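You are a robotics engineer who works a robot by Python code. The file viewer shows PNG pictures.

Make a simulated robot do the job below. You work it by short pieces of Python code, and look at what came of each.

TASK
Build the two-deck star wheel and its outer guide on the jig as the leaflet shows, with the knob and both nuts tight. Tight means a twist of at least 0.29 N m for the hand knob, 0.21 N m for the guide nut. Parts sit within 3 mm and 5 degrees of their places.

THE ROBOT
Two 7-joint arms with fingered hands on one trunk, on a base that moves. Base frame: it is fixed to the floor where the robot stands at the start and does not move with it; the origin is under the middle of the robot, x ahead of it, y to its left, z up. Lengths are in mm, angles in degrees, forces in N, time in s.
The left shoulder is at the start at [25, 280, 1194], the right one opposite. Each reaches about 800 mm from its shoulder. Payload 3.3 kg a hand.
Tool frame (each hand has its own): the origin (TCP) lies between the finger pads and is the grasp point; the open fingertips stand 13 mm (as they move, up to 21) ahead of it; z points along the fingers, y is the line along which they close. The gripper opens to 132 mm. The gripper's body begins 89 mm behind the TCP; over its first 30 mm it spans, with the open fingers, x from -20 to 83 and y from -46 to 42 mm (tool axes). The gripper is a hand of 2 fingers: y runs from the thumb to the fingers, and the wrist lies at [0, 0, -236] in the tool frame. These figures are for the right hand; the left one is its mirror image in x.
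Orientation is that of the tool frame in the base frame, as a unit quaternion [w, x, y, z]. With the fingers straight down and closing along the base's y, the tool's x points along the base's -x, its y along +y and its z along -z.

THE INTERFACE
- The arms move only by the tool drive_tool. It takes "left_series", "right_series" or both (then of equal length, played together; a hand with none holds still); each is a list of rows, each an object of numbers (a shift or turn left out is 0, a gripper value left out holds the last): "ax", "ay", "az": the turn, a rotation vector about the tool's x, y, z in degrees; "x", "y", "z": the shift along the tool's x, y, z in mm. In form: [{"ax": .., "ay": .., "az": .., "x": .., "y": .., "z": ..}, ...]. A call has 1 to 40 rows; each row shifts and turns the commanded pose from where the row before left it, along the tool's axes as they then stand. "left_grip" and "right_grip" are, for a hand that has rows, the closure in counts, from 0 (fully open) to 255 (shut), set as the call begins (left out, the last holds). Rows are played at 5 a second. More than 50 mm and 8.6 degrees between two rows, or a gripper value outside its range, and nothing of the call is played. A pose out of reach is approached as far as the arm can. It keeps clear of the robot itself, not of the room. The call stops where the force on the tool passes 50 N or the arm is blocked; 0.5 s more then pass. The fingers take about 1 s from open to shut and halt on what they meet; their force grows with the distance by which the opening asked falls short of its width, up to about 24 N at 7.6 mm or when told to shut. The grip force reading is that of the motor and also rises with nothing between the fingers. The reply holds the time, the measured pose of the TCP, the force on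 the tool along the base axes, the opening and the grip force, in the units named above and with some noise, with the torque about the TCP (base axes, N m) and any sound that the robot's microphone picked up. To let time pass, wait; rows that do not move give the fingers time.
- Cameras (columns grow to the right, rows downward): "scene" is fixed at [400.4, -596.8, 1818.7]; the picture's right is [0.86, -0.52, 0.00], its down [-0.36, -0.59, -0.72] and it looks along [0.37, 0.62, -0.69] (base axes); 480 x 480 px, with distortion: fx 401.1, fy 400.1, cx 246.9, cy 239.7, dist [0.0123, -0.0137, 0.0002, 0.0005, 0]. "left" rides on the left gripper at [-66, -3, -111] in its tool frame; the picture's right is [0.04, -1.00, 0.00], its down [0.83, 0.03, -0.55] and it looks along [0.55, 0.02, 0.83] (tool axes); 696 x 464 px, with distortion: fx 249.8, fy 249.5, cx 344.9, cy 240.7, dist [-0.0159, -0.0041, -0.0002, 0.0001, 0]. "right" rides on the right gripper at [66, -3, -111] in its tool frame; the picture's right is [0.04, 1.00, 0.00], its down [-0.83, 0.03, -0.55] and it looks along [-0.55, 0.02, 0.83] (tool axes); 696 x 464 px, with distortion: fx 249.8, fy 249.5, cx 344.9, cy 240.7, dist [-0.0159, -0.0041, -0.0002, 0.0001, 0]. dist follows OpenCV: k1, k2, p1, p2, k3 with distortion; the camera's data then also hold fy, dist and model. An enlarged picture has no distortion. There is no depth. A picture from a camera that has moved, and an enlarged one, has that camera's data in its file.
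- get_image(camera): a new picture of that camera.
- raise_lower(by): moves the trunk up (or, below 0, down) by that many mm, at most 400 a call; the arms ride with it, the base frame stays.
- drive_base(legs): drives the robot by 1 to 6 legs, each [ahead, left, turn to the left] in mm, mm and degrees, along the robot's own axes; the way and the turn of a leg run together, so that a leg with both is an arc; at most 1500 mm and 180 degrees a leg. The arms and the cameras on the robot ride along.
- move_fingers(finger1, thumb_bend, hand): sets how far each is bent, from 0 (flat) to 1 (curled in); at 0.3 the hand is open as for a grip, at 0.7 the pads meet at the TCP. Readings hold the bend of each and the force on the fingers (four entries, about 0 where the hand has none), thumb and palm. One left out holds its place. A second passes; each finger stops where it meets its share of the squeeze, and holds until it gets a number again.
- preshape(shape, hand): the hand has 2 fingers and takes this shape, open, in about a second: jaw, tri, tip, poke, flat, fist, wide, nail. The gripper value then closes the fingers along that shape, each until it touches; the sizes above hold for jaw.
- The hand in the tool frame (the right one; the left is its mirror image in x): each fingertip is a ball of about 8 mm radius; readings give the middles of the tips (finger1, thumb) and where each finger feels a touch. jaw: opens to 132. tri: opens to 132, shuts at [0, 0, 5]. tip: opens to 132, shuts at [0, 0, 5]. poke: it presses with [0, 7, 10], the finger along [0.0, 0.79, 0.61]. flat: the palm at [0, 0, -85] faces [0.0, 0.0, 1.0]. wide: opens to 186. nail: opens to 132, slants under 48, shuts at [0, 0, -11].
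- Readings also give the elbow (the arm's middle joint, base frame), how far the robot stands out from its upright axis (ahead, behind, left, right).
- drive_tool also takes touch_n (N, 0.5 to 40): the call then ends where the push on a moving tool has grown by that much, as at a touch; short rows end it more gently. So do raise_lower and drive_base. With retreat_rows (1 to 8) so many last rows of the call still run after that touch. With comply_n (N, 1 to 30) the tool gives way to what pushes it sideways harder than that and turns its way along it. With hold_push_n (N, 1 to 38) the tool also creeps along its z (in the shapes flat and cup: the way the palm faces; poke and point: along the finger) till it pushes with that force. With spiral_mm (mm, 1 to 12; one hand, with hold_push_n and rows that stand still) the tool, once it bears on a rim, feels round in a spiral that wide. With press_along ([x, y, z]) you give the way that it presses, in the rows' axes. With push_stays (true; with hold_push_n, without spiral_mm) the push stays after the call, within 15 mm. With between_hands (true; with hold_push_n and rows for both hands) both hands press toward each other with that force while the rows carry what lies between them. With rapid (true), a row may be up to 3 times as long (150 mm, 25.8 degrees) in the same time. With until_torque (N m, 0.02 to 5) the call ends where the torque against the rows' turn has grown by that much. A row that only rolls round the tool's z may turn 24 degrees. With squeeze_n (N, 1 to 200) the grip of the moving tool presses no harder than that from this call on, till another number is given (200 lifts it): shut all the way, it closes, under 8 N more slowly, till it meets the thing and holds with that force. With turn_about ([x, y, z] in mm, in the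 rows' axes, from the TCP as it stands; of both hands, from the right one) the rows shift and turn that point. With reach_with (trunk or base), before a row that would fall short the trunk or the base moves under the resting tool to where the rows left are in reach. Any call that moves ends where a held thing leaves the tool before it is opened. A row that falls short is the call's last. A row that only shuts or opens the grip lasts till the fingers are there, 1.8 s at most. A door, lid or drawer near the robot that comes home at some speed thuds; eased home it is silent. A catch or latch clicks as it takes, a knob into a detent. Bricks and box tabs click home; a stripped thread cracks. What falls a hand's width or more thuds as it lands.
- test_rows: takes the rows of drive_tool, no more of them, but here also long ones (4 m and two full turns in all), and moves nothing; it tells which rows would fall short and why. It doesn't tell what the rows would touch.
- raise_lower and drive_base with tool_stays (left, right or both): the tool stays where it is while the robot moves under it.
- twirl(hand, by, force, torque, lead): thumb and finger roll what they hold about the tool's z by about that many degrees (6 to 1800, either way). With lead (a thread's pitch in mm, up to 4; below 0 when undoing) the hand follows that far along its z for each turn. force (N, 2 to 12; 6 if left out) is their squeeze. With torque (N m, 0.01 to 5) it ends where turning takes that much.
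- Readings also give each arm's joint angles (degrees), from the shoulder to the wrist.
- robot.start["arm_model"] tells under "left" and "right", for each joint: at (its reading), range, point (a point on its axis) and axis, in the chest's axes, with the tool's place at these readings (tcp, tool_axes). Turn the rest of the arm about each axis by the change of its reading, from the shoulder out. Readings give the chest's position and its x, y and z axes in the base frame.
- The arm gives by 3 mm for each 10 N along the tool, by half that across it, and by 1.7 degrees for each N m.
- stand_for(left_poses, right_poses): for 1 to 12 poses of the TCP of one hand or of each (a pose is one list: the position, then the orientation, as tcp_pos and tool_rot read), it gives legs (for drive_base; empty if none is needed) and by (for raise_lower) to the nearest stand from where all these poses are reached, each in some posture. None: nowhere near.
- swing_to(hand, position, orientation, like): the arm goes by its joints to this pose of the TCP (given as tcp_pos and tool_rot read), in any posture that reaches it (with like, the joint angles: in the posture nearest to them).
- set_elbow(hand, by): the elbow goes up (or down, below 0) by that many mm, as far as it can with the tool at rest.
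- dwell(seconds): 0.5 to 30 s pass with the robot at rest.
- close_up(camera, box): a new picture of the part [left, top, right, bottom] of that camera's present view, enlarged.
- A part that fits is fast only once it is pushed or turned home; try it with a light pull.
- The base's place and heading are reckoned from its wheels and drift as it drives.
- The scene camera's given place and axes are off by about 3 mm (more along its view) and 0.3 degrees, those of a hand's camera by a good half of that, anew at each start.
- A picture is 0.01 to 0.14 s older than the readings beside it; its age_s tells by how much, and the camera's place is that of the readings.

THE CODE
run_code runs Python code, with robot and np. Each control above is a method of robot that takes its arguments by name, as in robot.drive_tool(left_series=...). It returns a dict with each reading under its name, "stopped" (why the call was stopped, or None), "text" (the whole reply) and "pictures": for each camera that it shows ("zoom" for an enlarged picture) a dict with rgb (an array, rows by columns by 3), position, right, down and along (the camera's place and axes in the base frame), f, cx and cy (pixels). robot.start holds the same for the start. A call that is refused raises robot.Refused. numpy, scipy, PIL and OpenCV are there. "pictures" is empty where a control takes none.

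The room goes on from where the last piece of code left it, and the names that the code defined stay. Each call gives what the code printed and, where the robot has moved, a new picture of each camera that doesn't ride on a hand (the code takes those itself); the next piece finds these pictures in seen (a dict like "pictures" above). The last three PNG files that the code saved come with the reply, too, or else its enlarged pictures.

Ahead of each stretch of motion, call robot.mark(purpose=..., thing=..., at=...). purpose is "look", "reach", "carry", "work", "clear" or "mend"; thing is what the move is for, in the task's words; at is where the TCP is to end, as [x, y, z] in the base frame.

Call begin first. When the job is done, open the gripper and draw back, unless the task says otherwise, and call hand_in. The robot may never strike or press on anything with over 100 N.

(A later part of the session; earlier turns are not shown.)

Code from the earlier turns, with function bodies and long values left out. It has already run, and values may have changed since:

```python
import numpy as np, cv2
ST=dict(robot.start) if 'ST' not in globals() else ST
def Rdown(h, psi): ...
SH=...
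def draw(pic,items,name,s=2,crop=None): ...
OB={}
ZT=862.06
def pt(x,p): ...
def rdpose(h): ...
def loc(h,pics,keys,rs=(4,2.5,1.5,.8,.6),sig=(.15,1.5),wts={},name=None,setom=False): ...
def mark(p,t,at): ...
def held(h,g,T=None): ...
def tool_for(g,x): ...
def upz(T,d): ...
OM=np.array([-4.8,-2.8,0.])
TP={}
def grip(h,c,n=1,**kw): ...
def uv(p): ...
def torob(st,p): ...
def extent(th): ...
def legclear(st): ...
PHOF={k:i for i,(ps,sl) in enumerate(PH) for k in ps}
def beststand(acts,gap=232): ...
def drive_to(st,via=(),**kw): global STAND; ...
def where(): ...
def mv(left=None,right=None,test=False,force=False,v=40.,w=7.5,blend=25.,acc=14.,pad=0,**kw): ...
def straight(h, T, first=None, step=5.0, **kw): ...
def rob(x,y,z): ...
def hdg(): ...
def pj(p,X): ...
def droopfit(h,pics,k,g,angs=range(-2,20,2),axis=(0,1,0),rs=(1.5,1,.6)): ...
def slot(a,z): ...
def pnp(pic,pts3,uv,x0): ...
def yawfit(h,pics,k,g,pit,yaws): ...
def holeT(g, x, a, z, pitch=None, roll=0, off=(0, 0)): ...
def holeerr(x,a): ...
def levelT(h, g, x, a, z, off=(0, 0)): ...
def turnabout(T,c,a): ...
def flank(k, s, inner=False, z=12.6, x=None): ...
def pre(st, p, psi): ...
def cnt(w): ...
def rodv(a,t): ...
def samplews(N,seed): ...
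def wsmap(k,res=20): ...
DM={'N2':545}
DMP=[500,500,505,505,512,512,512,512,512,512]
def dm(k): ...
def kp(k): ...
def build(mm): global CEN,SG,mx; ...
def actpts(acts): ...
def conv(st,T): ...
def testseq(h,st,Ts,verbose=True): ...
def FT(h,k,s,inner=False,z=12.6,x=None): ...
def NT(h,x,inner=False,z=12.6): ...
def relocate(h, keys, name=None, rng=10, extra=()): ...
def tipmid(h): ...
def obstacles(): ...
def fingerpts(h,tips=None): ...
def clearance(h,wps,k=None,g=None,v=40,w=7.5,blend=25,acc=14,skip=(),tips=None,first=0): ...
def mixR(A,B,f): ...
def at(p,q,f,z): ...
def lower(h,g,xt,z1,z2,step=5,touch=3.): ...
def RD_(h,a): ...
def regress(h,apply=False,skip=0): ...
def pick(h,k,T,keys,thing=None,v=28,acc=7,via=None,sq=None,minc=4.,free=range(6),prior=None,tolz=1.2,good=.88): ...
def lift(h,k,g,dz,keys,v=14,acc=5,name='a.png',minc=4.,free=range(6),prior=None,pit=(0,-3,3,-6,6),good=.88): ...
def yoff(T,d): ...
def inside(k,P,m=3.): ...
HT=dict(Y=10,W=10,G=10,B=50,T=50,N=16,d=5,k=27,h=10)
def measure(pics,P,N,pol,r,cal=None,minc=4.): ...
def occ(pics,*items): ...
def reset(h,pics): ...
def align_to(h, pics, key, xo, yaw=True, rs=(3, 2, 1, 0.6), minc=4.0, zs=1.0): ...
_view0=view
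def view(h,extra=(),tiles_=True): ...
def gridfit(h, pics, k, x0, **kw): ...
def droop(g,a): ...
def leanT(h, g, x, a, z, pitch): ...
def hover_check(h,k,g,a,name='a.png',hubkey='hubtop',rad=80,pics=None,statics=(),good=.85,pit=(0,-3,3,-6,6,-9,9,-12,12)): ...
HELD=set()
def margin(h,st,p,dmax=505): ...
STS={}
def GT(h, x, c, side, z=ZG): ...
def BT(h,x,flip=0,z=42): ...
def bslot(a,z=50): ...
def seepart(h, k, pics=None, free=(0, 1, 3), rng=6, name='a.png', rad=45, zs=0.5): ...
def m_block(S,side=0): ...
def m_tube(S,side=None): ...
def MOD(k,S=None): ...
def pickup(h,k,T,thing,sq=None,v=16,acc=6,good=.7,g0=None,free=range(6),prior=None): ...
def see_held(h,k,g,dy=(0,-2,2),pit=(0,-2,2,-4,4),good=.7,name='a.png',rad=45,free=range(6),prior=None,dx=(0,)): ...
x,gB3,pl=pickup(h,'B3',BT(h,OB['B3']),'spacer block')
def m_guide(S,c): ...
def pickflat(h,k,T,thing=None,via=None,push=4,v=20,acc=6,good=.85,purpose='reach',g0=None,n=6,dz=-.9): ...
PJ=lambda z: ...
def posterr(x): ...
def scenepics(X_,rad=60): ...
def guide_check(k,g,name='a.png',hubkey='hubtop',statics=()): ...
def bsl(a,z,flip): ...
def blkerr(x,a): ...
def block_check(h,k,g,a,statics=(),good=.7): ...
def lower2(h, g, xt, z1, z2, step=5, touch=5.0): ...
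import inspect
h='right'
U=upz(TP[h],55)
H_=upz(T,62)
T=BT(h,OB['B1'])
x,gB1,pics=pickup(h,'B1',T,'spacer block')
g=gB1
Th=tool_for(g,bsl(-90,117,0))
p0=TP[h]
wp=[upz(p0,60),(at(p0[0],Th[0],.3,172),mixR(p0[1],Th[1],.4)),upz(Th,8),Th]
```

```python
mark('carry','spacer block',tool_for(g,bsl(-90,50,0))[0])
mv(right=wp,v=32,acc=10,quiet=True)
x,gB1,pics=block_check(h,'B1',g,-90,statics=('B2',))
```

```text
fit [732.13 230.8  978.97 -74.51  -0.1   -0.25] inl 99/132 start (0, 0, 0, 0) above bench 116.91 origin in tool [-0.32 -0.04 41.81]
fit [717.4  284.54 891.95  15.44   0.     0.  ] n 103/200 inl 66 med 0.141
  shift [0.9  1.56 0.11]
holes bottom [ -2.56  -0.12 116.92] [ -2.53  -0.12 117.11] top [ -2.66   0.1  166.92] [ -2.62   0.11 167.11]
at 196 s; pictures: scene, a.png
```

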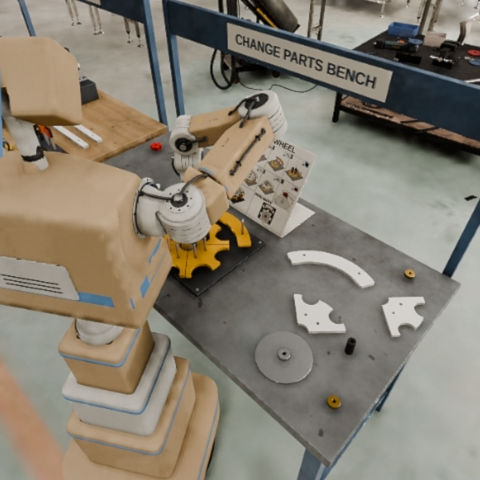

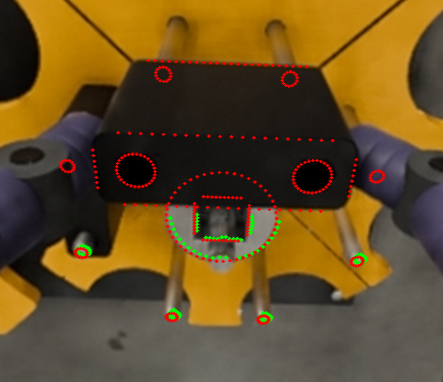

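```python
g=gB1
r,zb=lower2(h,g,bsl(-90,50,0),112,48.5,step=5,touch=5.)
```

```text
t 199.4 stopped: stopped in row 15 (right hand): the force on the tool changed by as much as was asked; the commanded pose now lies on the row's line, as far along as the tool got
right [734.15 228.24 952.  ] psi -74.6 F [-1.3, 2.9, 1.6] T [-0.04, 0.09, -0.01] w 52.2 gf 23.7 tips [[0.3, 34.6, 5.5], [-0.1, -32.9, 3.7]] ff [23.3, 23.4] q [101, 25, -118, 124, -65, -5, 38]
  > left_touch: [[0.4, 30.0, 4.2], [0.5, -31.9, 5.1]]
  > right_touch: [[0.4, 32.1, 5.8], [-0.1, -29.7, 4.0]]
  > right joints allow a turn about the tool's z of: [130.0, -210.0]
  > stops so far: 1, the hardest at 53 N
  > stopped in row 15 (right hand): the force on the tool changed by as much as was asked; the commanded pose now lies on the row's line, as far along as the tool got
part bottom by readings 48.1
at 199 s; pictures: scene
```

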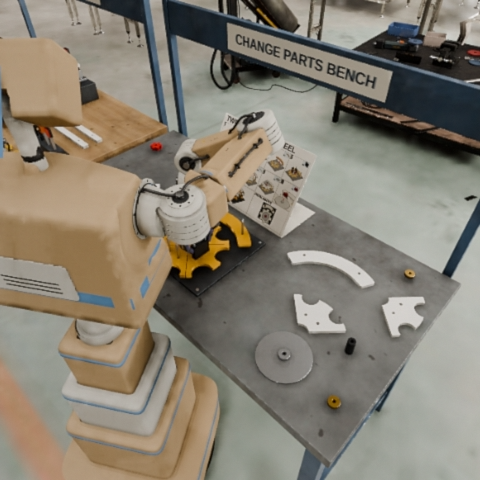

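```python
OB['B1']=bsl(-90,50,0)
pics=view(h);reset(h,pics);occ(pics)
draw(pics[0],[(MOD('B1'),OB['B1']),(MOD('hubtop'),OB['hub'])],'a.png',s=2,crop=60)
print(STS)
print(SH,HT)
```

```text
{'C': array([-354.16,  -42.01,   30.72]), 'D': array([-360.81,   -2.92,  -16.93]), 'E': array([-351.08, -206.55,   38.7 ]), 'F': array([-435.19,   23.63,  -22.6 ]), 'G': array([-346.74,  -84.73,   25.52]), 'H': array([-345.09,  342.17,  -62.66]), 'I': array([-347.07,   75.38,   16.77]), 'J': array([-344.61, -357.9 ,   63.41])}
{'t': 10.0, 'Ro': 130.0, 'Ri': 27.857780757861295, 'hx': 58.2679854906118, 'hy': 21.212482243087184, 'hr': 4.381841988997432, 'rc': 125.0235601234118, 'pY': 32.886964160206915, 'pW': 25.872116362051532, 'gap': 0.4673875932253081, 'gRo': 202.14594336980701, 'gY': 159.9207431578466, 'gW': 152.9099887215719, 'ghx': 157.7, 'ghy': 91.0, 'fR': 77.88672931074947, 'ft': 9.661306397674899, 'bR': 21.767750448836342, 'bh': 80.2900029937091, 'sq': 10.62420419958139, 'ph': 78.52514464454549, 'pr': 2.5262806549291748, 'cR': 34.873515178796076, 'cz': 29.85555946581915, 'sz': 135.96356382340372, 'sr': 3.975596352401345, 'qz': 93.07133284390757, 'qh': 10.090804486361694, 'dR': 75.73000182900832, 'dt': 5.352863623126438, 'dbR': 15.806509060120481, 'dbh': 17.273859058743973, 'dhr': 5.45917165026254, 'pbz': 39.484199061301105, 'pbR': 11.964427487311971, 'ptz': 116.96098055213041, 'ptr': 2.9527430405834254, 'bl': 30.9, 'bw': 10.0, 'bz': 50.0, 'tR': 11.6, 'tz': 50.0, 'nR': 14.678472356644802, 'nz': 16.0, 'nhr': 4.344858502703537, 'jz': 10.944508737581263, 'ja': 97.61936454904676, 'jb': 208.8748280695651, 'jc': 149.0315381716071, 'jx0': -84.69534320856495, 'jx1': 195.14448916454745, 'jy': 135.01828366079212, 'jr': 4.407718313519349, 'jbz': 14.510345905309258, 'bhr': 4.6, 'ga': 46.0} {'Y':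 10, 'W': 10, 'G': 10, 'B': 50, 'T': 50, 'N': 16, 'd': 5, 'k': 27, 'h': 10}
at 199 s; pictures: a.png
```

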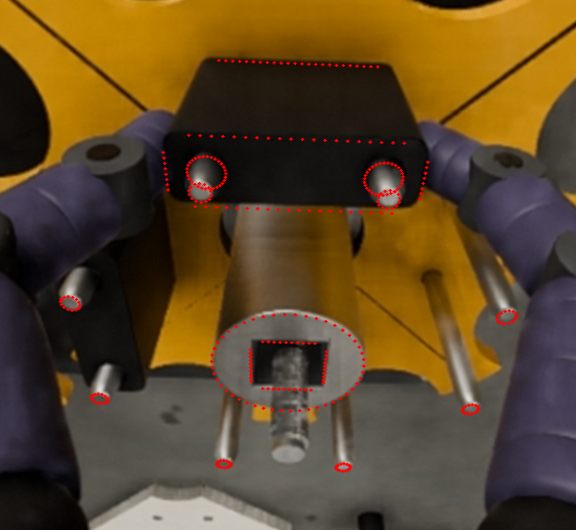

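```python
stE=np.array([-356,-222,40.]);stD=np.array([-329,-87,-4.])
postR=lambda z:np.r_[pt(PJ(0),[157.7,-91,0])[:2],ZT+z,0,0,0];postL=lambda z:np.r_[pt(PJ(0),[157.7,91,0])[:2],ZT+z,0,0,0]
print(torob(stE,uv(OB['T2'][:3])),torob(stE,uv(postR(0)[:3])))
for a in(-170,-140,-110,-80,-50):
    T=(pt(OB['T2'],[0,0,42]),RD_(h,a));P=(pt(postR(50),[0,0,42]),RD_(h,-50))
    print(a,end=' ');testseq(h,stE,[upz(TP[h],0) if 0 else upz(T,53),T,upz(T,40),(at(T[0],P[0],.5,150),mixR(T[1],P[1],.5)),upz(P,78),P])
print(PHOF)
hl='left'
print('left now',rdpose(hl)[0],ST['left_joint angles'] if 'left_joint angles' in ST else [k for k in ST])
```

```text
[  89.66 -538.52] [ 477.55 -229.87]
-170 right hand would fall short: row 1, 4, 5, 6 (row 1: joint 3, 4 at its end (1 is at the shoulder); short by 239.0 mm and 53.0 degrees; another posture of the arm reaches the last pose; with reach_with the robot looks for a place from which the rows are in reach)
-140 right hand would fall short: row 1, 4, 5, 6 (row 1: joint 3, 4 at its end (1 is at the shoulder); short by 240.0 mm and 35.0 degrees; another posture of the arm reaches the last pose; with reach_with the robot looks for a place from which the rows are in reach)
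-110 right hand would fall short: row 1, 4, 5, 6 (row 1: joint 3, 4 at its end (1 is at the shoulder); short by 240.0 mm and 17.0 degrees; another posture of the arm reaches the last pose; with reach_with the robot looks for a place from which the rows are in reach)
-80 right hand would fall short: row 1, 4, 5, 6 (row 1: joint 3, 4 at its end (1 is at the shoulder); short by 240.0 mm and 1.0 degrees; another posture of the arm reaches the last pose; with reach_with the robot looks for a place from which the rows are in reach)
-50 right hand would fall short: row 1, 4, 5, 6 (row 1: joint 3, 4 at its end (1 is at the shoulder); short by 240.0 mm and 19.0 degrees; another posture of the arm reaches the last pose; with reach_with the robot looks for a place from which the rows are in reach)
{'hub': 0, 'Y1': 1, 'Y2': 1, 'Y3': 1, 'Y4': 1, 'GY': 2, 'B1': 3, 'B2': 3, 'B3': 3, 'B4': 3, 'T1': 4, 'T2': 4, 'W1': 5, 'W2': 5, 'W3': 5, 'W4': 5, 'GW': 6, 'disc': 7, 'knob': 8, 'N1': 9, 'N2': 9}
left now [297.52 638.27 987.9 ] [102.5, 67.0, -109.5, 121.1, -80.5, -0.4, -26.4]
at 199 s; pictures: scene
```

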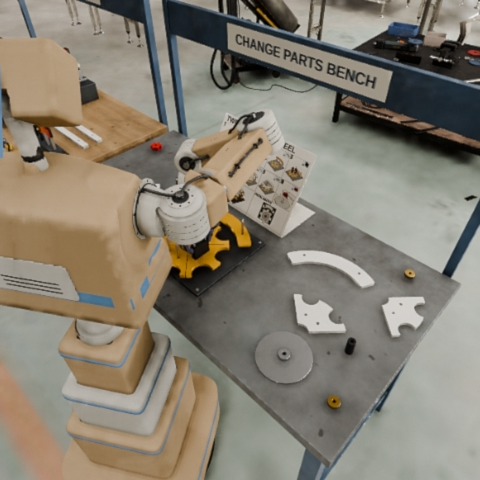

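```python
np.random.seed(1)
aD=['L B3>left','L B4','L B4>near','L T1','L T1>pL','R T2']
aE=['R T2>pR','R W2','R W2>right','R W1','R W1>far']
print(beststand(aD,228));print(beststand(aE,228))
pD=actpts(aD)
for s in[(-329,-87,-4),(-384,-100,-14),(-360,-3,-17),(-340,-80,-6)]:print(s,[round(margin(hh,s,p,d)) for hh,p,d in pD],-228-extent(s[2]),legclear(s))
print(DM,DMP)
print(gB3)
```

```text
(array([-328.58,  -85.9 ,   -3.89]), np.float64(58.43750302788942), [76, 73, 59, 63, 58, 59])
(array([-373.75, -258.54,   49.92]), np.float64(35.078028872892105), [66, 35, 129, 35, 36])
(-329, -87, -4) [76, 74, 58, 64, 59, 58] -328.69782098183543 286.94379712187816
(-384, -100, -14) [73, 59, 49, 86, 56, -32] -338.67700788895246 255.24695245241998
(-360, -3, -17) [85, 2, 76, 1, 68, -69] -341.1451807837823 341.34532021892136
(-340, -80, -6) [79, 70, 62, 62, 56, 37] -330.9006564767245 288.0650428520428
{'N2': 545} [500, 500, 505, 505, 512, 512, 512, 512, 512, 512]
(array([[-1.  ,  0.  ,  0.  ],
       [ 0.  ,  1.  ,  0.01],
       [-0.  ,  0.01, -1.  ]]), array([-1.66,  0.3 , 42.03]))
at 199 s; pictures: none, as the robot has not moved
```

```python
h='right';stD=np.array([-329,-86,-4.])
U=upz(TP[h],52);Pk=(rob(400,-350,150),Rdown(h,hdg()-95))
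wp=[U,Pk]
HELD.add('B1');print(clearance(h,wp,first=16));HELD.discard('B1')
assert mv(right=wp,test=True)
mark('clear','spacer block',Pk[0])
grip(h,cnt(76))
mv(right=wp,v=36,acc=12,quiet=True)
mark('carry','spacer block',tool_for(gB3,bsl(90,50,0))[0])
drive_to(stD)
h='left';pics=view(h);reset(h,pics)
x,g_,pics=see_held(h,'B3',gB3,name=None);print(g_[1],gB3[1])
draw(pics[0],[(MOD('B3'),x),(MOD('hubtop'),OB['hub'])]+[(MOD(k),OB[k]) for k in('Y1','Y2','Y3','Y4','GY')],'a.png',s=2)
```

```text
clearance {'fingers': (13.3, 'pin', 16)}
13.3
9 rows; every row is in reach
t 200.5 stopped: None
right [733.74 226.94 952.6 ] psi -74.6 F [0.1, 0.4, 0.1] T [0.04, -0.03, 0.01] w 76.8 gf 0.1 tips [[0.5, 47.3, 4.4], [0.8, -46.8, 3.4]] ff [0.0, 0.1] q [101, 25, -118, 124, -65, -6, 38]
  > left_mean force: [-0.06, -0.17, -0.87]
  > left_touch: [[0.2, 29.8, 3.5], [0.2, -32.6, 4.1]]
  > right_mean force: [-0.5, 1.08, 0.67]
  > right joints allow a turn about the tool's z of: [130.0, -210.0]
  > stops so far: 1, the hardest at 53 N
[[20.0, -43.7, -35.69]] now at [-328.43  -85.67   -3.11]
t 205.3 stopped: None
left [636.18 571.08 987.7 ] psi 112.4 F [-0.1, 0.4, -0.8] T [-0.01, -0.03, 0.02] w 50.7 gf 23.8 tips [[0.4, 31.8, 4.6], [-0.5, -33.6, 5.0]] ff [22.1, 22.1] q [103, 67, -109, 121, -81, 0, -26]
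right [ 886.29 -144.53 1011.3 ] psi -83.3 F [0.9, 0.1, -0.3] T [-0.06, 0.01, 0.01] w 76.5 gf 0.1 tips [[-0.3, 44.8, 4.6], [0.8, -46.8, 3.4]] ff [0.0, 0.0] q [114, 44, -125, 101, -69, 12, -31]
  > left_touch: [[0.1, 30.5, 3.4], [-0.1, -32.1, 5.0]]
  > stops so far: 1, the hardest at 53 N
fit [635.73 571.11 945.98 112.38   1.03   1.08] inl 99/124 start (0, 0, 0, 0) above bench 83.92 origin in tool [-0.44  0.42 42.67]
[-0.44  0.42 42.67] [-1.66  0.3  42.03]
at 205 s; pictures: scene, a.png
```

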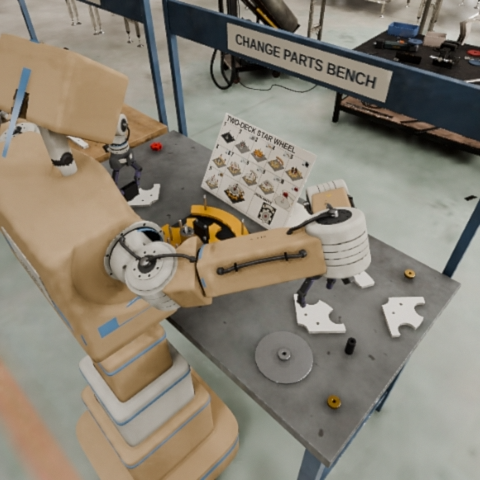

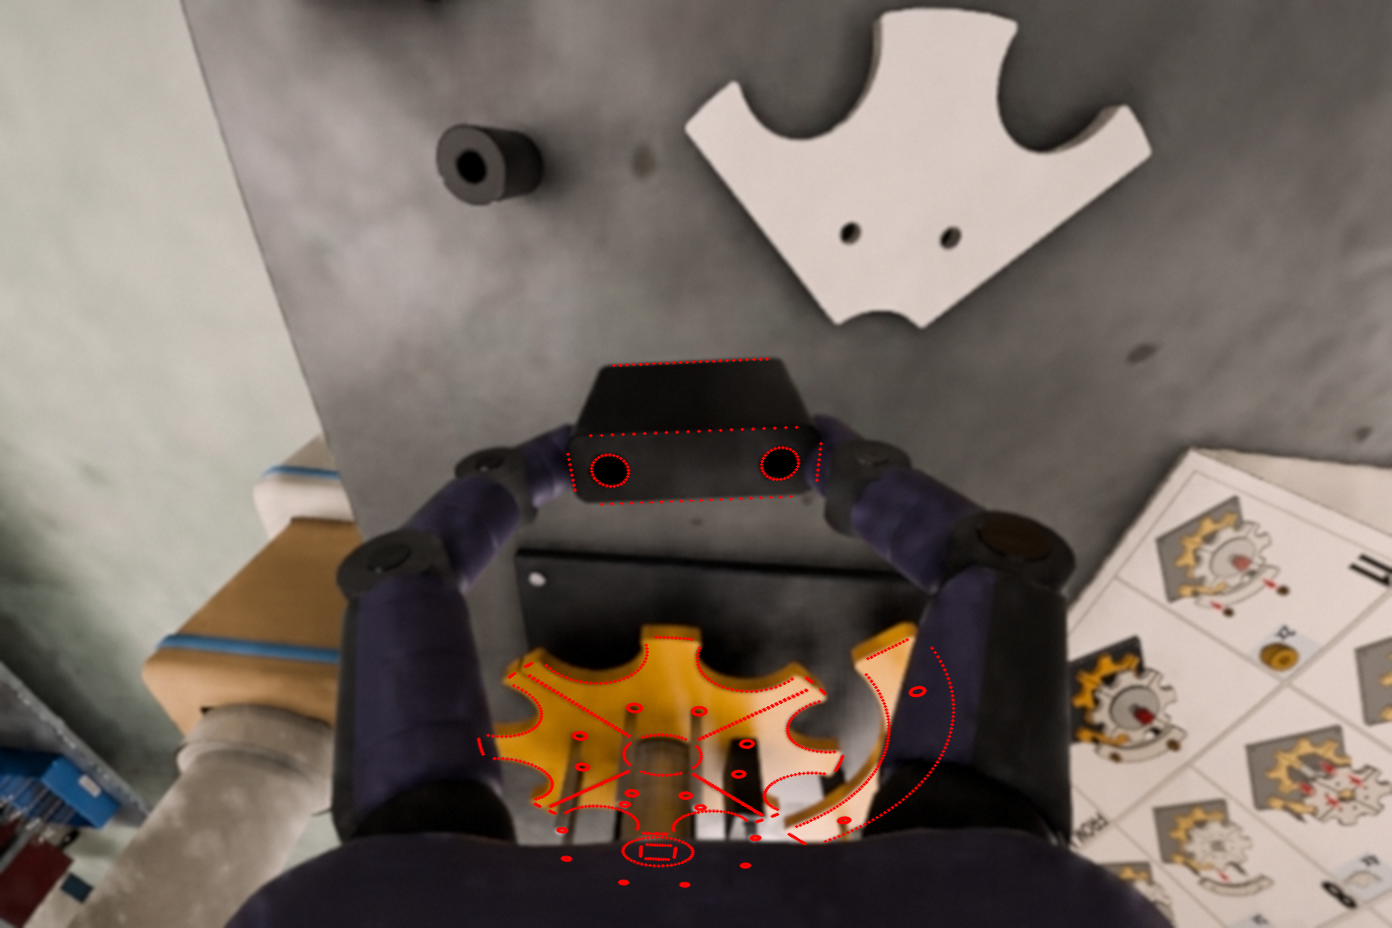

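```python
gB3=g_
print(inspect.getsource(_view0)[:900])
pics=view(h);occ(pics,('B3',held(h,gB3)))
O=loc(h,pics,['W3','Y1','Y4','Y2'],rs=(5,4,2.5,1.5,.8,.6),sig=(.3,4),setom=True,name='a.png')
TP['right']=rdpose('right');print(OM,where())
g=gB3;Th=tool_for(g,bsl(90,117,0));p0=TP[h]
wp=[(at(p0[0],Th[0],.35,168),mixR(p0[1],Th[1],.4)),upz(Th,7),Th]
clearance(h,wp,'B3',g,first=2)
TT=(pt(OB['T2'],[0,0,42]),Rdown('right',hdg()-95));wr=[upz(TT,62)]
print(mv(left=wp,right=wr,test=True))
```

```text
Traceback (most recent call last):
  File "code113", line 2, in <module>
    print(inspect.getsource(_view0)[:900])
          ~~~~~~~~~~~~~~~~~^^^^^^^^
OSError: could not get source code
at 205 s; pictures: none, as the robot has not moved
```

```python
pics=view(h);occ(pics,('B3',held(h,gB3)))
O=loc(h,pics,['W3','Y1','Y4','Y2'],rs=(5,4,2.5,1.5,.8,.6),sig=(.3,4),setom=True,name='a.png')
TP['right']=rdpose('right');print(OM,where())
g=gB3;Th=tool_for(g,bsl(90,117,0));p0=TP[h]
wp=[(at(p0[0],Th[0],.35,168),mixR(p0[1],Th[1],.4)),upz(Th,7),Th]
clearance(h,wp,'B3',g,first=2)
TT=(pt(OB['T2'],[0,0,42]),Rdown('right',hdg()-95));wr=[upz(TT,62)]
print(mv(left=wp,right=wr,test=True))
```

```text
loc left [637.56 573.54 988.3 ] psi 112.21 lean [0.03 0.11] | -readings [ 1.26  2.82 -0.34] [-0.08 -0.04 -0.26] | -planned [ 1.26  2.82 -0.34] | {'W3': (196, 0.06), 'Y1': (196, 0.16), 'Y4': (120, 0.3), 'Y2': (156, 0.1)}
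OM [-4.28 -4.34 -0.92]
[-4.28 -4.34 -0.92] [-328.2   -81.8    -3.37]
clearance {'fingers': (38.5, 'pin', 59), 'part': (9.0, 'pin', 59)}
10 rows; every row is in reach
True
at 205 s; pictures: scene, a.png
```

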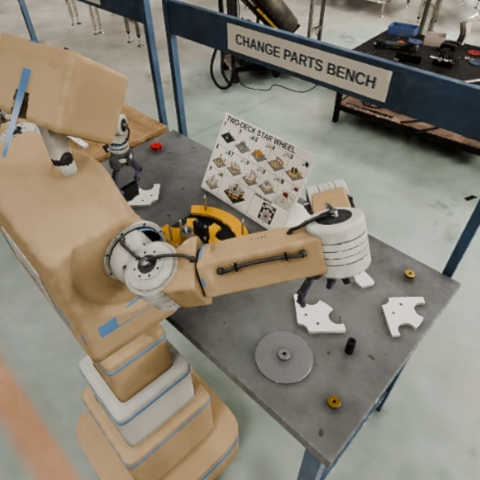

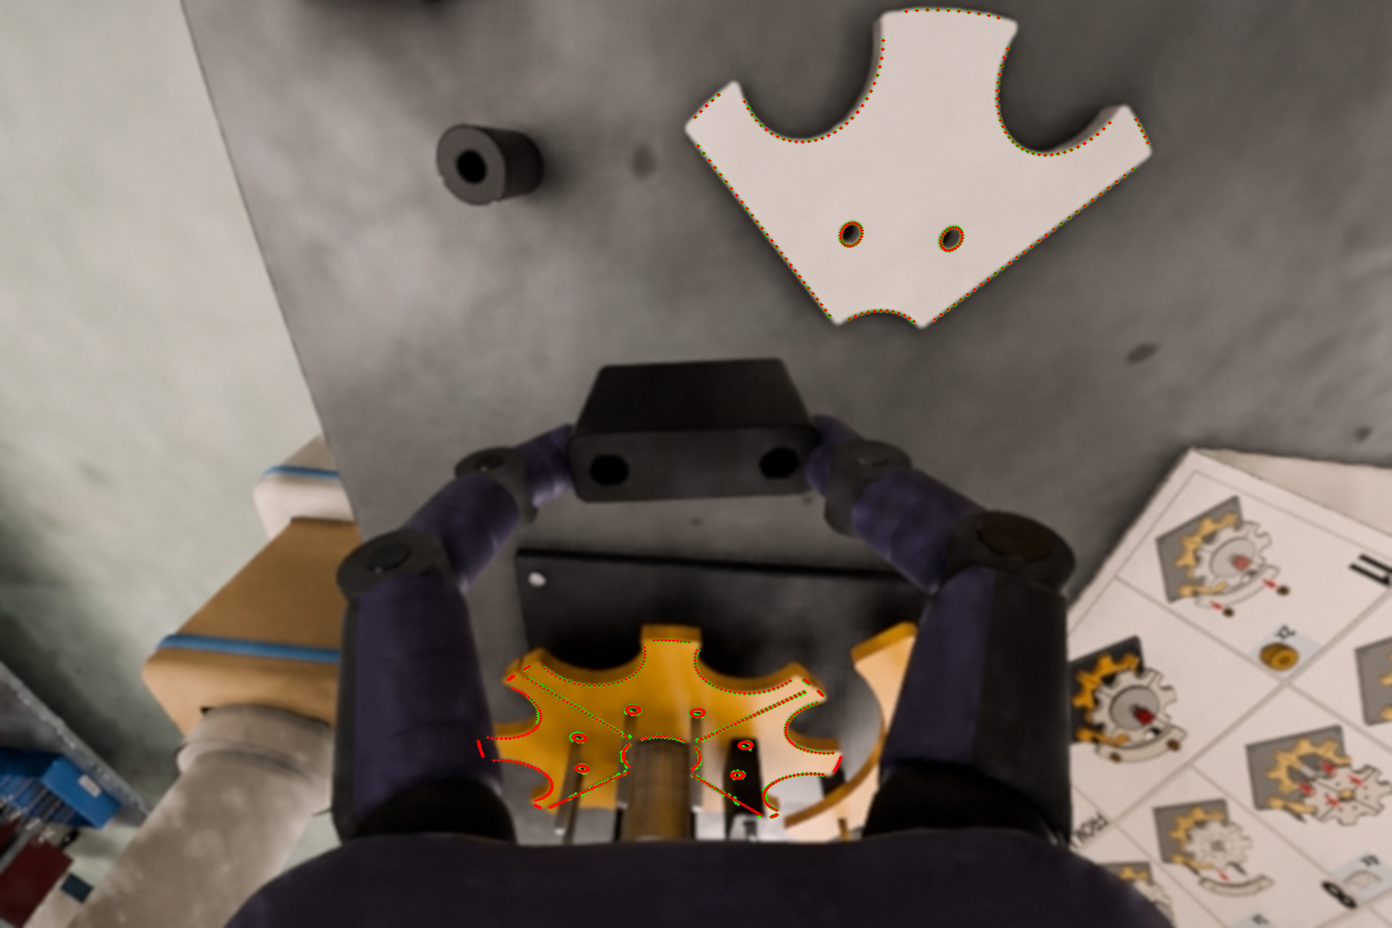

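```python
mark('carry','spacer block',tool_for(g,bsl(90,50,0))[0])
mv(left=wp,v=32,acc=10,quiet=True)
x,gB3,pics=block_check(h,'B3',g,90,statics=('B2','B1'))
```

```text
fit [702.61 340.5  978.88 106.06   0.05  -0.65] inl 102/124 start (0, 0, 0, 0) above bench 116.82 origin in tool [-0.43 -0.3  42.43]
fit [717.26 285.35 892.02  15.43   0.     0.  ] n 105/200 inl 82 med 0.118
  shift [1.04 0.75 0.04]
holes bottom [ -1.44  -0.55 116.62] [ -0.98  -0.55 117.1 ] top [ -1.4    0.02 166.61] [ -0.94   0.02 167.1 ]
at 208 s; pictures: scene, a.png
```

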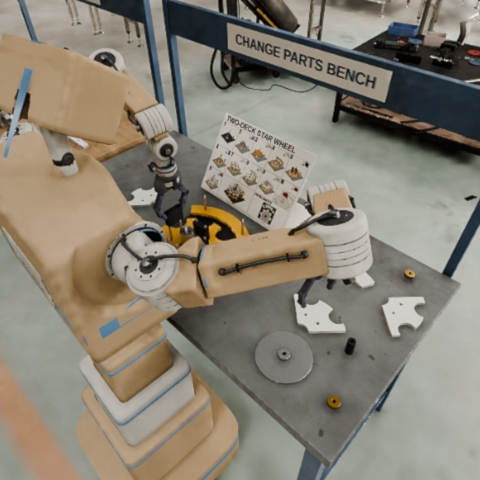

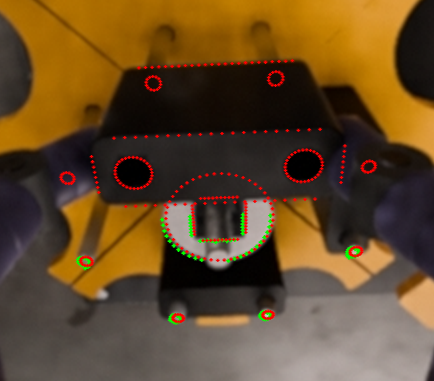

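```python
g=gB3
r,zb=lower2(h,g,bsl(90,50,0),112,48.8,step=5,touch=5.)
pics=view(h);reset(h,pics);occ(pics)
draw(pics[0],[(MOD('B3'),bsl(90,50,0)),(MOD('hubtop'),OB['hub'])],'a.png',s=2,crop=60)
```

```text
t 211.4 stopped: None
left [701.91 340.74 953.8 ] psi 104.9 F [-1.4, 0.7, 0.2] T [0.0, -0.02, -0.03] w 50.4 gf 24.5 tips [[0.4, 31.8, 4.6], [-0.5, -33.6, 5.0]] ff [23.4, 22.0] q [101, 15, -116, 115, -66, -1, 10]
  > left_touch: [[0.0, 29.9, 3.6], [0.1, -32.1, 5.3]]
  > left joints allow a turn about the tool's z of: [190.0, -160.0]
  > stops so far: 1, the hardest at 53 N
part bottom by readings 49.3
at 211 s; pictures: scene, a.png
```

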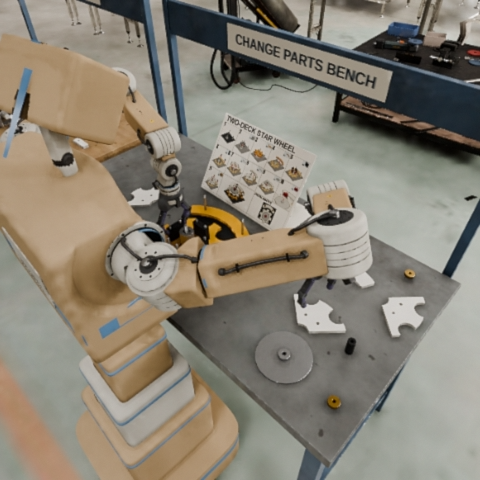

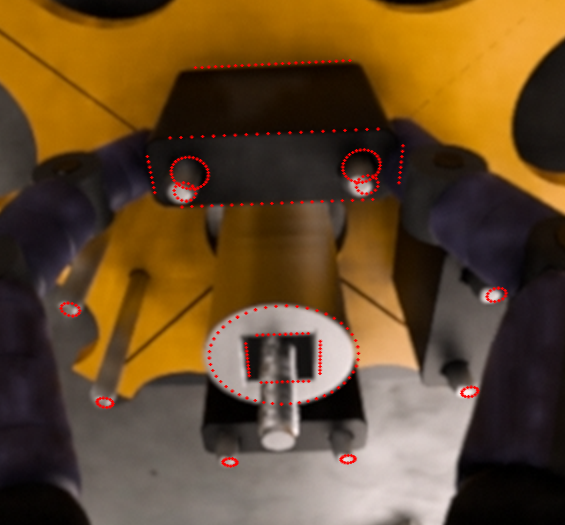

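```python
OB['B3']=bsl(90,50,0)
T=BT(h,OB['B4'],flip=1);U=upz(TP[h],52);H_=upz(T,52)
wp=[U,(rob(305,330,138),mixR(U[1],H_[1],.5)),(rob(255,450,106),H_[1]),H_]
print(clearance(h,wp,first=8));print(mv(left=wp,test=True))
P=(pt(bslot(180,50),[0,0,42]),RD_(h,180))
testseq(h,None,wp+[T,upz(T,45),(rob(265,440,125),RD_(h,100)),(rob(305,300,165),RD_(h,135)),upz(P,74),upz(P,67),P])
```

```text
clearance {'fingers': (6.0, 'pin', 8)}
6.0
15 rows; every row is in reach
True
every row is in reach
at 211 s; pictures: scene
```

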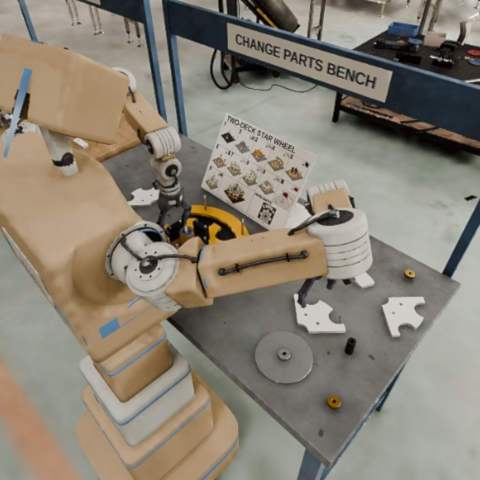

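```python
mark('clear','spacer block',U[0])
grip(h,cnt(76));HELD.discard('B3')
mark('reach','spacer block',T[0])
mv(left=wp,v=36,acc=12,quiet=True)
pics=seepart(h,'B4')
```

```text
t 212.6 stopped: None
left [703.51 340.81 952.3 ] psi 104.9 F [-0.4, 0.8, 0.2] T [-0.02, -0.06, 0.02] w 75.8 gf 0.1 tips [[0.4, 46.2, 5.4], [0.1, -47.1, 5.3]] ff [0.1, 0.0] q [101, 15, -117, 115, -66, -1, 10]
  > left_mean force: [-0.01, -0.23, 0.52]
  > right_mean force: [-0.26, -0.09, -0.36]
  > left joints allow a turn about the tool's z of: [190.0, -160.0]
  > stops so far: 1, the hardest at 53 N
B4 [482.83 653.8  862.56 -76.41   0.     0.  ] inl 96/116 moved [-1.15  0.84  0.5   0.08  0.    0.  ]
at 216 s; pictures: scene, a.png
```

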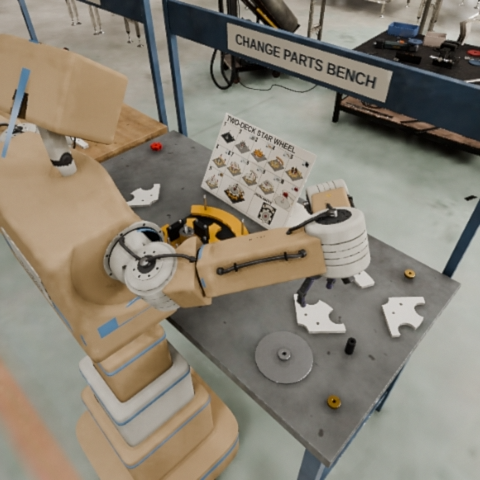

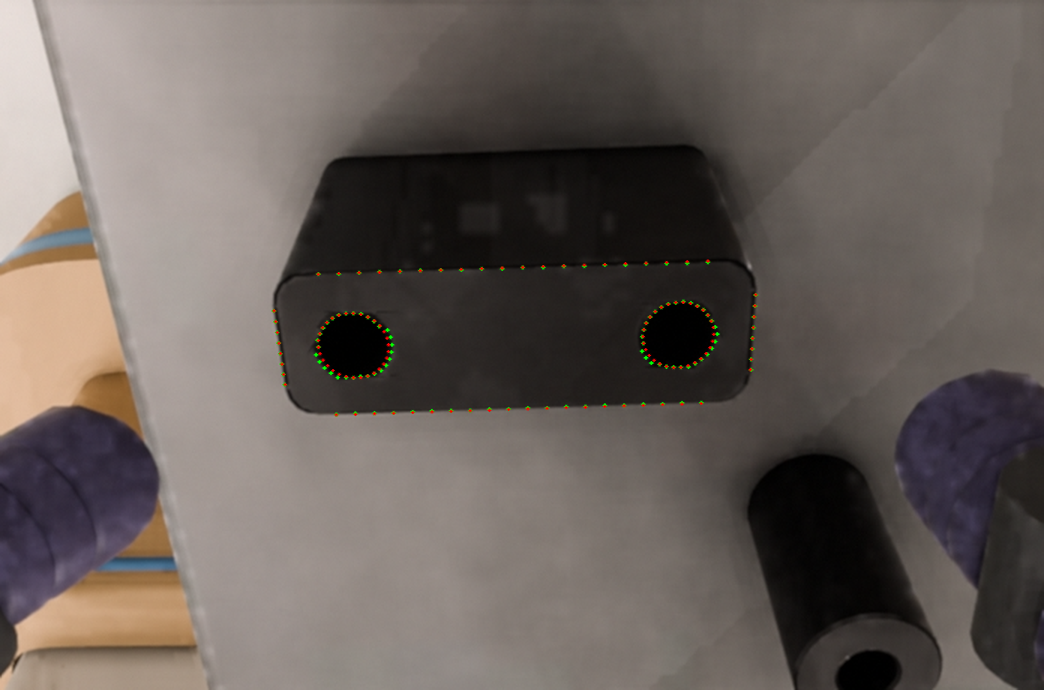

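```python
T=BT(h,OB['B4'],flip=1)
x,gB4,pics=pickup(h,'B4',T,'spacer block')
g=gB4;p0=TP[h];Th=tool_for(g,bsl(180,117,1))
for nm,wp in dict(a=[upz(p0,48),(rob(235,515,118),p0[1]),(rob(315,420,150),mixR(p0[1],Th[1],.25)),(rob(315,230,168),mixR(p0[1],Th[1],.7)),upz(Th,7),Th],
                  b=[upz(p0,58),(rob(225,480,122),p0[1]),(rob(300,380,155),mixR(p0[1],Th[1],.3)),(rob(305,220,168),mixR(p0[1],Th[1],.7)),upz(Th,7),Th]).items():
    print(nm,clearance(h,wp[:-1],'B4',g,first=3),mv(left=wp,test=True));globals()['wp_'+nm]=wp
```

```text
t 220.2 stopped: None
left [483.57 651.98 904.4 ] psi 103.2 F [-0.1, 0.2, 0.1] T [0.01, 0.03, 0.02] w 55.6 gf 23.7 tips [[0.2, 36.4, 4.8], [0.3, -35.7, 4.1]] ff [22.3, 22.3] q [85, 100, -114, 121, -64, -14, -70]
  > left_mean force: [-0.07, -0.14, 0.0]
  > left_touch: [[-0.2, 30.5, 5.0], [-0.4, -30.6, 3.4]]
  > right_mean force: [-0.12, 0.11, 0.13]
  > left joints allow a turn about the tool's z of: [100.0, -240.0]
  > stops so far: 1, the hardest at 53 N
fit [483.79 652.62 861.96 -76.45  -0.65  -0.21] inl 108/127 start (np.float64(0.34999999999999787), 0, 0, 0) above bench -0.10 origin in tool [-1.56  0.41 42.4 ]
clearance {'fingers': (37.3, 'T1', 3), 'part': (16.0, 'pin', 57)}
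19 rows; left hand would fall short: row 14, 15, 16, 17, 18 (row 14: joint 1, 2 at its end (1 is at the shoulder); short by 19.0 mm and 4.0 degrees; another posture of the arm reaches the last pose; with reach_with the robot looks for a place from which the rows are in reach)
a 16.0 False
clearance {'fingers': (37.3, 'T1', 3), 'part': (16.0, 'pin', 57)}
19 rows; left hand would fall short: row 14, 15, 16, 17, 18 (row 14: joint 1, 2 at its end (1 is at the shoulder); short by 26.0 mm and 5.0 degrees; another posture of the arm reaches the last pose; with reach_with the robot looks for a place from which the rows are in reach)
b 16.0 False
at 220 s; pictures: scene, a.png
```

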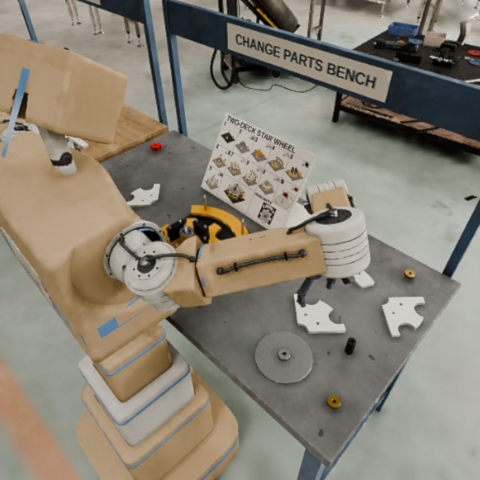

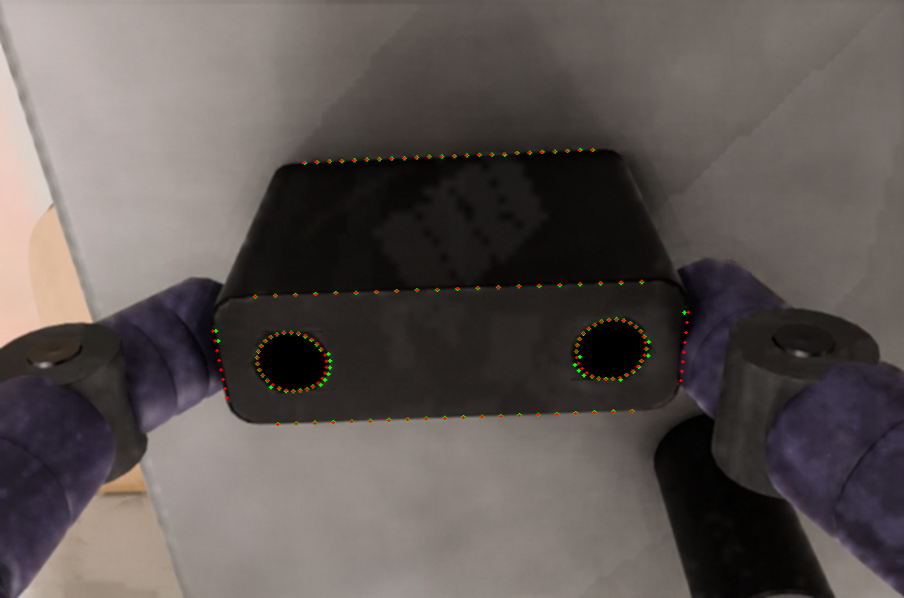

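```python
import itertools
res=[]
for (x2,y2,z2),(x3,y3,z3),zt in itertools.product([(300,380,150),(300,380,135)],[(305,220,165),(330,220,165),(305,280,165),(285,200,165)],[5,2]):
    wp=[upz(p0,58),(rob(225,480,120),p0[1]),(rob(x2,y2,z2),mixR(p0[1],Th[1],.3)),(rob(x3,y3,z3),mixR(p0[1],Th[1],.7)),upz(Th,zt),Th]
    print((x2,y2,z2),(x3,y3,z3),zt,end=' ');ok=mv(left=wp,test=True)
print(torob(where(),uv(Th[0])),Th[0][2]-ZT)
```

```text
(300, 380, 150) (305, 220, 165) 5 19 rows; left hand would fall short: row 14, 15, 16, 17, 18 (row 14: joint 1, 2 at its end (1 is at the shoulder); short by 27.0 mm and 6.0 degrees; another posture of the arm reaches the last pose; with reach_with the robot looks for a place from which the rows are in reach)
(300, 380, 150) (305, 220, 165) 2 19 rows; left hand would fall short: row 14, 15, 16, 17, 18 (row 14: joint 1, 2 at its end (1 is at the shoulder); short by 24.0 mm and 5.0 degrees; another posture of the arm reaches the last pose; with reach_with the robot looks for a place from which the rows are in reach)
(300, 380, 150) (330, 220, 165) 5 19 rows; left hand would fall short: row 14, 15, 16, 17, 18 (row 14: joint 1, 2 at its end (1 is at the shoulder); short by 33.0 mm and 7.0 degrees; another posture of the arm reaches the last pose; with reach_with the robot looks for a place from which the rows are in reach)
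(300, 380, 150) (330, 220, 165) 2 19 rows; left hand would fall short: row 14, 15, 16, 17, 18 (row 14: joint 1, 2 at its end (1 is at the shoulder); short by 31.0 mm and 7.0 degrees; another posture of the arm reaches the last pose; with reach_with the robot looks for a place from which the rows are in reach)
(300, 380, 150) (305, 280, 165) 5 20 rows; left hand would fall short: row 15, 16, 17, 18, 19 (row 15: joint 1, 2 at its end (1 is at the shoulder); short by 6.0 mm and 1.0 degrees; another posture of the arm reaches the last pose; with reach_with the robot looks for a place from which the rows are in reach)
(300, 380, 150) (305, 280, 165) 2 20 rows; left hand would fall short: row 15, 16, 17, 18, 19, 20 (row 15: joint 1, 2 at its end (1 is at the shoulder); short by 5.0 mm and 1.0 degrees; another posture of the arm reaches the last pose; with reach_with the robot looks for a place from which the rows are in reach)
(300, 380, 150) (285, 200, 165) 5 19 rows; left hand would fall short: row 13, 14, 15, 16, 17, 18 (row 13: joint 1, 2 at its end (1 is at the shoulder); short by 10.0 mm and 2.0 degrees; another posture of the arm reaches the last pose; with reach_with the robot looks for a place from which the rows are in reach)
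(300, 380, 150) (285, 200, 165) 2 19 rows; left hand would fall short: row 13, 14, 15, 16, 17, 18 (row 13: joint 1, 2 at its end (1 is at the shoulder); short by 8.0 mm and 2.0 degrees; another posture of the arm reaches the last pose; with reach_with the robot looks for a place from which the rows are in reach)
(300, 380, 135) (305, 220, 165) 5 19 rows; left hand would fall short: row 14, 15, 16, 17, 18 (row 14: joint 1, 2 at its end (1 is at the shoulder); short by 28.0 mm and 6.0 degrees; another posture of the arm reaches the last pose; with reach_with the robot looks for a place from which the rows are in reach)
(300, 380, 135) (305, 220, 165) 2 19 rows; left hand would fall short: row 14, 15, 16, 17, 18 (row 14: joint 1, 2 at its end (1 is at the shoulder); short by 24.0 mm and 5.0 degrees; another posture of the arm reaches the last pose; with reach_with the robot looks for a place from which the rows are in reach)
(300, 380, 135) (330, 220, 165) 5 19 rows; left hand would fall short: row 14, 15, 16, 17, 18 (row 14: joint 1, 2 at its end (1 is at the shoulder); short by 33.0 mm and 7.0 degrees; another posture of the arm reaches the last pose; with reach_with the robot looks for a place from which the rows are in reach)
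(300, 380, 135) (330, 220, 165) 2 19 rows; left hand would fall short: row 14, 15, 16, 17, 18 (row 14: joint 1, 2 at its end (1 is at the shoulder); short by 31.0 mm and 7.0 degrees; another posture of the arm reaches the last pose; with reach_with the robot looks for a place from which the rows are in reach)
(300, 380, 135) (305, 280, 165) 5 20 rows; left hand would fall short: row 15, 16, 17, 18, 19 (row 15: joint 1, 2 at its end (1 is at the shoulder); short by 6.0 mm and 1.0 degrees; another posture of the arm reaches the last pose; with reach_with the robot looks for a place from which the rows are in reach)
(300, 380, 135) (305, 280, 165) 2 20 rows; left hand would fall short: row 15, 16, 17, 18, 19, 20 (row 15: joint 1, 2 at its end (1 is at the shoulder); short by 5.0 mm and 1.0 degrees; another posture of the arm reaches the last pose; with reach_with the robot looks for a place from which the rows are in reach)
(300, 380, 135) (285, 200, 165) 5 19 rows; left hand would fall short: row 13, 14, 15, 16, 17, 18 (row 13: joint 1, 2 at its end (1 is at the shoulder); short by 11.0 mm and 2.0 degrees; another posture of the arm reaches the last pose; with reach_with the robot looks for a place from which the rows are in reach)
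(300, 380, 135) (285, 200, 165) 2 19 rows; left hand would fall short: row 13, 14, 15, 16, 17, 18 (row 13: joint 1, 2 at its end (1 is at the shoulder); short by 8.0 mm and 2.0 degrees; another posture of the arm reaches the last pose; with reach_with the robot looks for a place from which the rows are in reach)
[266.93  97.46] 159.38634590327968
at 220 s; pictures: scene
```

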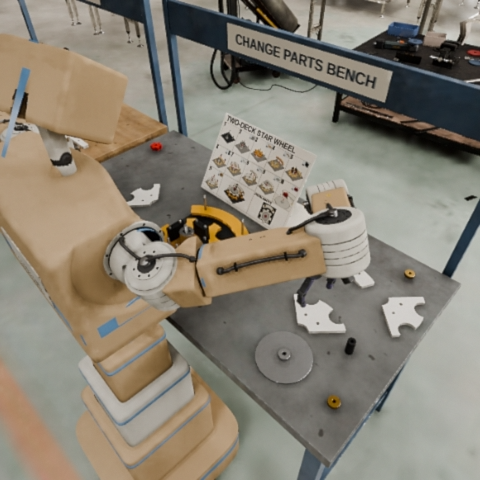

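```python
import io,contextlib
def tq(**kw):
    s=io.StringIO()
    with contextlib.redirect_stdout(s):ok=mv(test=True,**kw)
    return ok,s.getvalue().strip()[:150]
for (x3,y3,z3) in[(305,280,165),(280,260,165),(270,220,165),(290,240,165)]:
  for v_,acc_ in[(32,10),(26,5),(20,4)]:
    wp=[upz(p0,58),(rob(225,480,120),p0[1]),(rob(295,380,150),mixR(p0[1],Th[1],.3)),(rob(x3,y3,z3),mixR(p0[1],Th[1],.7)),upz(Th,4),Th]
    print((x3,y3,z3),v_,acc_,tq(left=wp,v=v_,acc=acc_))
print(robot.start['arm_model']['left'])
```

```text
(305, 280, 165) 32 10 (False, '22 rows; left hand would fall short: row 17, 18, 19, 20, 21 (row 17: joint 1, 2 at its end (1 is at the shoulder); short by 33.0 mm and 5.0 degrees; a')
(305, 280, 165) 26 5 (False, '27 rows; left hand would fall short: row 20, 21, 22, 23, 24, 25, 26 (row 20: joint 1, 2 at its end (1 is at the shoulder); short by 25.0 mm and 4.0 de')
(305, 280, 165) 20 4 (False, '32 rows; left hand would fall short: row 23, 24, 25, 26, 27, 28, 29, 30, 32 (row 23: joint 1, 2 at its end (1 is at the shoulder); short by 10.0 mm an')
(280, 260, 165) 32 10 (False, '22 rows; left hand would fall short: row 17, 18, 19, 20, 21 (row 17: joint 1, 2 at its end (1 is at the shoulder); short by 34.0 mm and 5.0 degrees; a')
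(280, 260, 165) 26 5 (False, '27 rows; left hand would fall short: row 20, 21, 22, 23, 24, 25, 26 (row 20: joint 1, 2 at its end (1 is at the shoulder); short by 27.0 mm and 4.0 de')
(280, 260, 165) 20 4 (False, '32 rows; left hand would fall short: row 23, 24, 25, 26, 27, 28, 29, 30, 32 (row 23: joint 1, 2 at its end (1 is at the shoulder); short by 7.0 mm and')
(270, 220, 165) 32 10 (False, '20 rows; left hand would fall short: row 15, 16, 17, 18, 19 (row 15: joint 1, 2 at its end (1 is at the shoulder); short by 28.0 mm and 6.0 degrees; a')
(270, 220, 165) 26 5 (False, '26 rows; left hand would fall short: row 19, 20, 21, 22, 23, 24, 25 (row 19: joint 1, 2 at its end (1 is at the shoulder); short by 21.0 mm and 5.0 de')
(270, 220, 165) 20 4 (False, '32 rows; left hand would fall short: row 23, 24, 25, 26, 27, 28, 29, 30, 32 (row 23: joint 1, 2 at its end (1 is at the shoulder); short by 6.0 mm and')
(290, 240, 165) 32 10 (False, '21 rows; left hand would fall short: row 16, 17, 18, 19, 20 (row 16: joint 1, 2 at its end (1 is at the shoulder); short by 32.0 mm and 6.0 degrees; a')
(290, 240, 165) 26 5 (False, '26 rows; left hand would fall short: row 19, 20, 21, 22, 23, 24, 25 (row 19: joint 1, 2 at its end (1 is at the shoulder); short by 24.0 mm and 5.0 de')
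(290, 240, 165) 20 4 (False, '32 rows; left hand would fall short: row 23, 24, 25, 26, 27, 28, 29, 30, 32 (row 23: joint 1, 2 at its end (1 is at the shoulder); short by 9.0 mm and')
{'at': [127.42, 9.05, -108.22, 91.58, -77.16, 34.91, -99.23], 'range': [[-66.0, 170.0], [-23.0, 147.0], [-147.0, 147.0], [2.0, 144.0], [-84.0, 84.0], [-115.0, 115.0], [-172.0, 172.0]], 'point': [[15.3, 214.4, 0.8], [15.3, 280.5, 0.8], [83.6, 294.2, 53.5], [251.8, 299.8, 172.0], [331.1, 116.9, 154.8], [373.0, 123.4, 98.1], [374.8, 123.4, 43.1]], 'axis': [[0.0, -1.0, 0.0002], [-0.6108, 0.0002, 0.7918], [-0.7819, -0.1574, -0.6031], [0.5412, 0.3087, -0.7822], [-0.7902, -0.1315, -0.5986], [-0.1601, 0.9871, -0.0054], [-0.0329, 0.0002, 0.9995]], 'slides': [False, False, False, False, False, False, False], 'tcp': [380.8, 123.4, -138.1], 'tool_axes': [[-0.9995, 0.0002, -0.0329], [0.0002, 1.0, -0.0002], [0.0329, -0.0002, -0.9995]]}
at 220 s; pictures: scene
```

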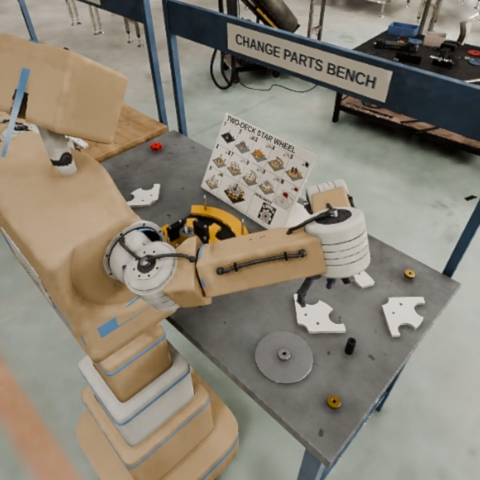

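```python
for A in[[(240,520,88),(315,470,100),(335,360,148),(310,220,168)],[(240,520,80),(320,470,90),(340,360,140),(315,220,168)],[(235,515,95),(310,460,110),(325,340,155),(305,210,168)]]:
    wp=[upz(p0,32)]+[(rob(*a),mixR(p0[1],Th[1],f)) for a,f in zip(A,(0,.05,.35,.75))]+[upz(Th,6),Th]
    print(A,tq(left=wp,v=36,acc=10));clearance(h,wp[:-1],'B4',g,first=3)
```

```text
[(240, 520, 88), (315, 470, 100), (335, 360, 148), (310, 220, 168)] (True, '22 rows; every row is in reach')
clearance {'fingers': (37.6, 'T1', 3), 'part': (15.0, 'pin', 58)}
[(240, 520, 80), (320, 470, 90), (340, 360, 140), (315, 220, 168)] (True, '22 rows; every row is in reach')
clearance {'fingers': (36.8, 'stud', 51), 'part': (15.0, 'pin', 58)}
[(235, 515, 95), (310, 460, 110), (325, 340, 155), (305, 210, 168)] (True, '22 rows; every row is in reach')
clearance {'fingers': (37.6, 'T1', 3), 'part': (15.0, 'pin', 58)}
at 220 s; pictures: scene
```

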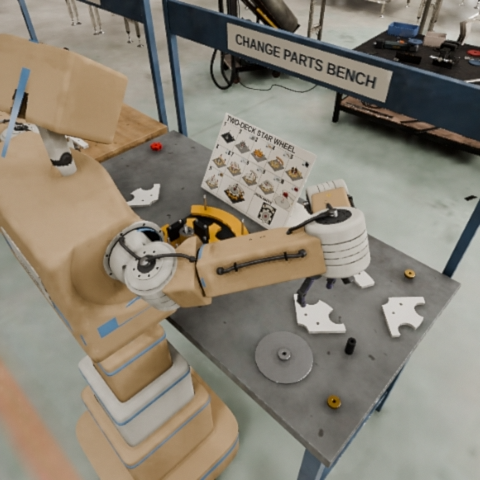

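```python
A=[(240,520,88),(315,470,100),(335,360,148),(310,220,168)]
wp=[upz(p0,32)]+[(rob(*a),mixR(p0[1],Th[1],f)) for a,f in zip(A,(0,.05,.35,.75))]+[upz(Th,6),Th]
mark('carry','spacer block',tool_for(g,bsl(180,50,1))[0])
r=mv(left=wp,v=36,acc=10)
x,gB4,pics=block_check(h,'B4',g,180,statics=('B2','B1','B3'))
```

```text
22 rows t 225.7 stopped: None
left [ 662.19  271.07 1021.7 ] psi -164.7 F [-0.1, -0.5, 0.0] T [0.03, 0.04, -0.01] w 54.9 gf 23.7 tips [[0.2, 36.4, 4.8], [0.3, -35.7, 4.1]] ff [22.0, 22.1] q [109, 7, -105, 124, -70, 9, 120]
  > left_touch: [[0.3, 31.1, 4.9], [0.5, -31.1, 3.9]]
  > left joints allow a turn about the tool's z of: [290.0, -50.0]
  > stops so far: 1, the hardest at 53 N
fit [661.72 269.12 979.14  15.33  -0.14  -0.25] inl 110/126 start (0, 0, 0, 0) above bench 117.08 origin in tool [-0.96  0.49 42.5 ]
fit [718.05 284.95 892.01  15.29   0.     0.  ] n 107/200 inl 73 med 0.175
  shift [0.25 1.15 0.05]
holes bottom [  0.23   0.41 117.22] [  0.26   0.41 117.04] top [  0.35   0.2  167.22] [  0.38   0.2  167.04]
at 226 s; pictures: scene, a.png
```

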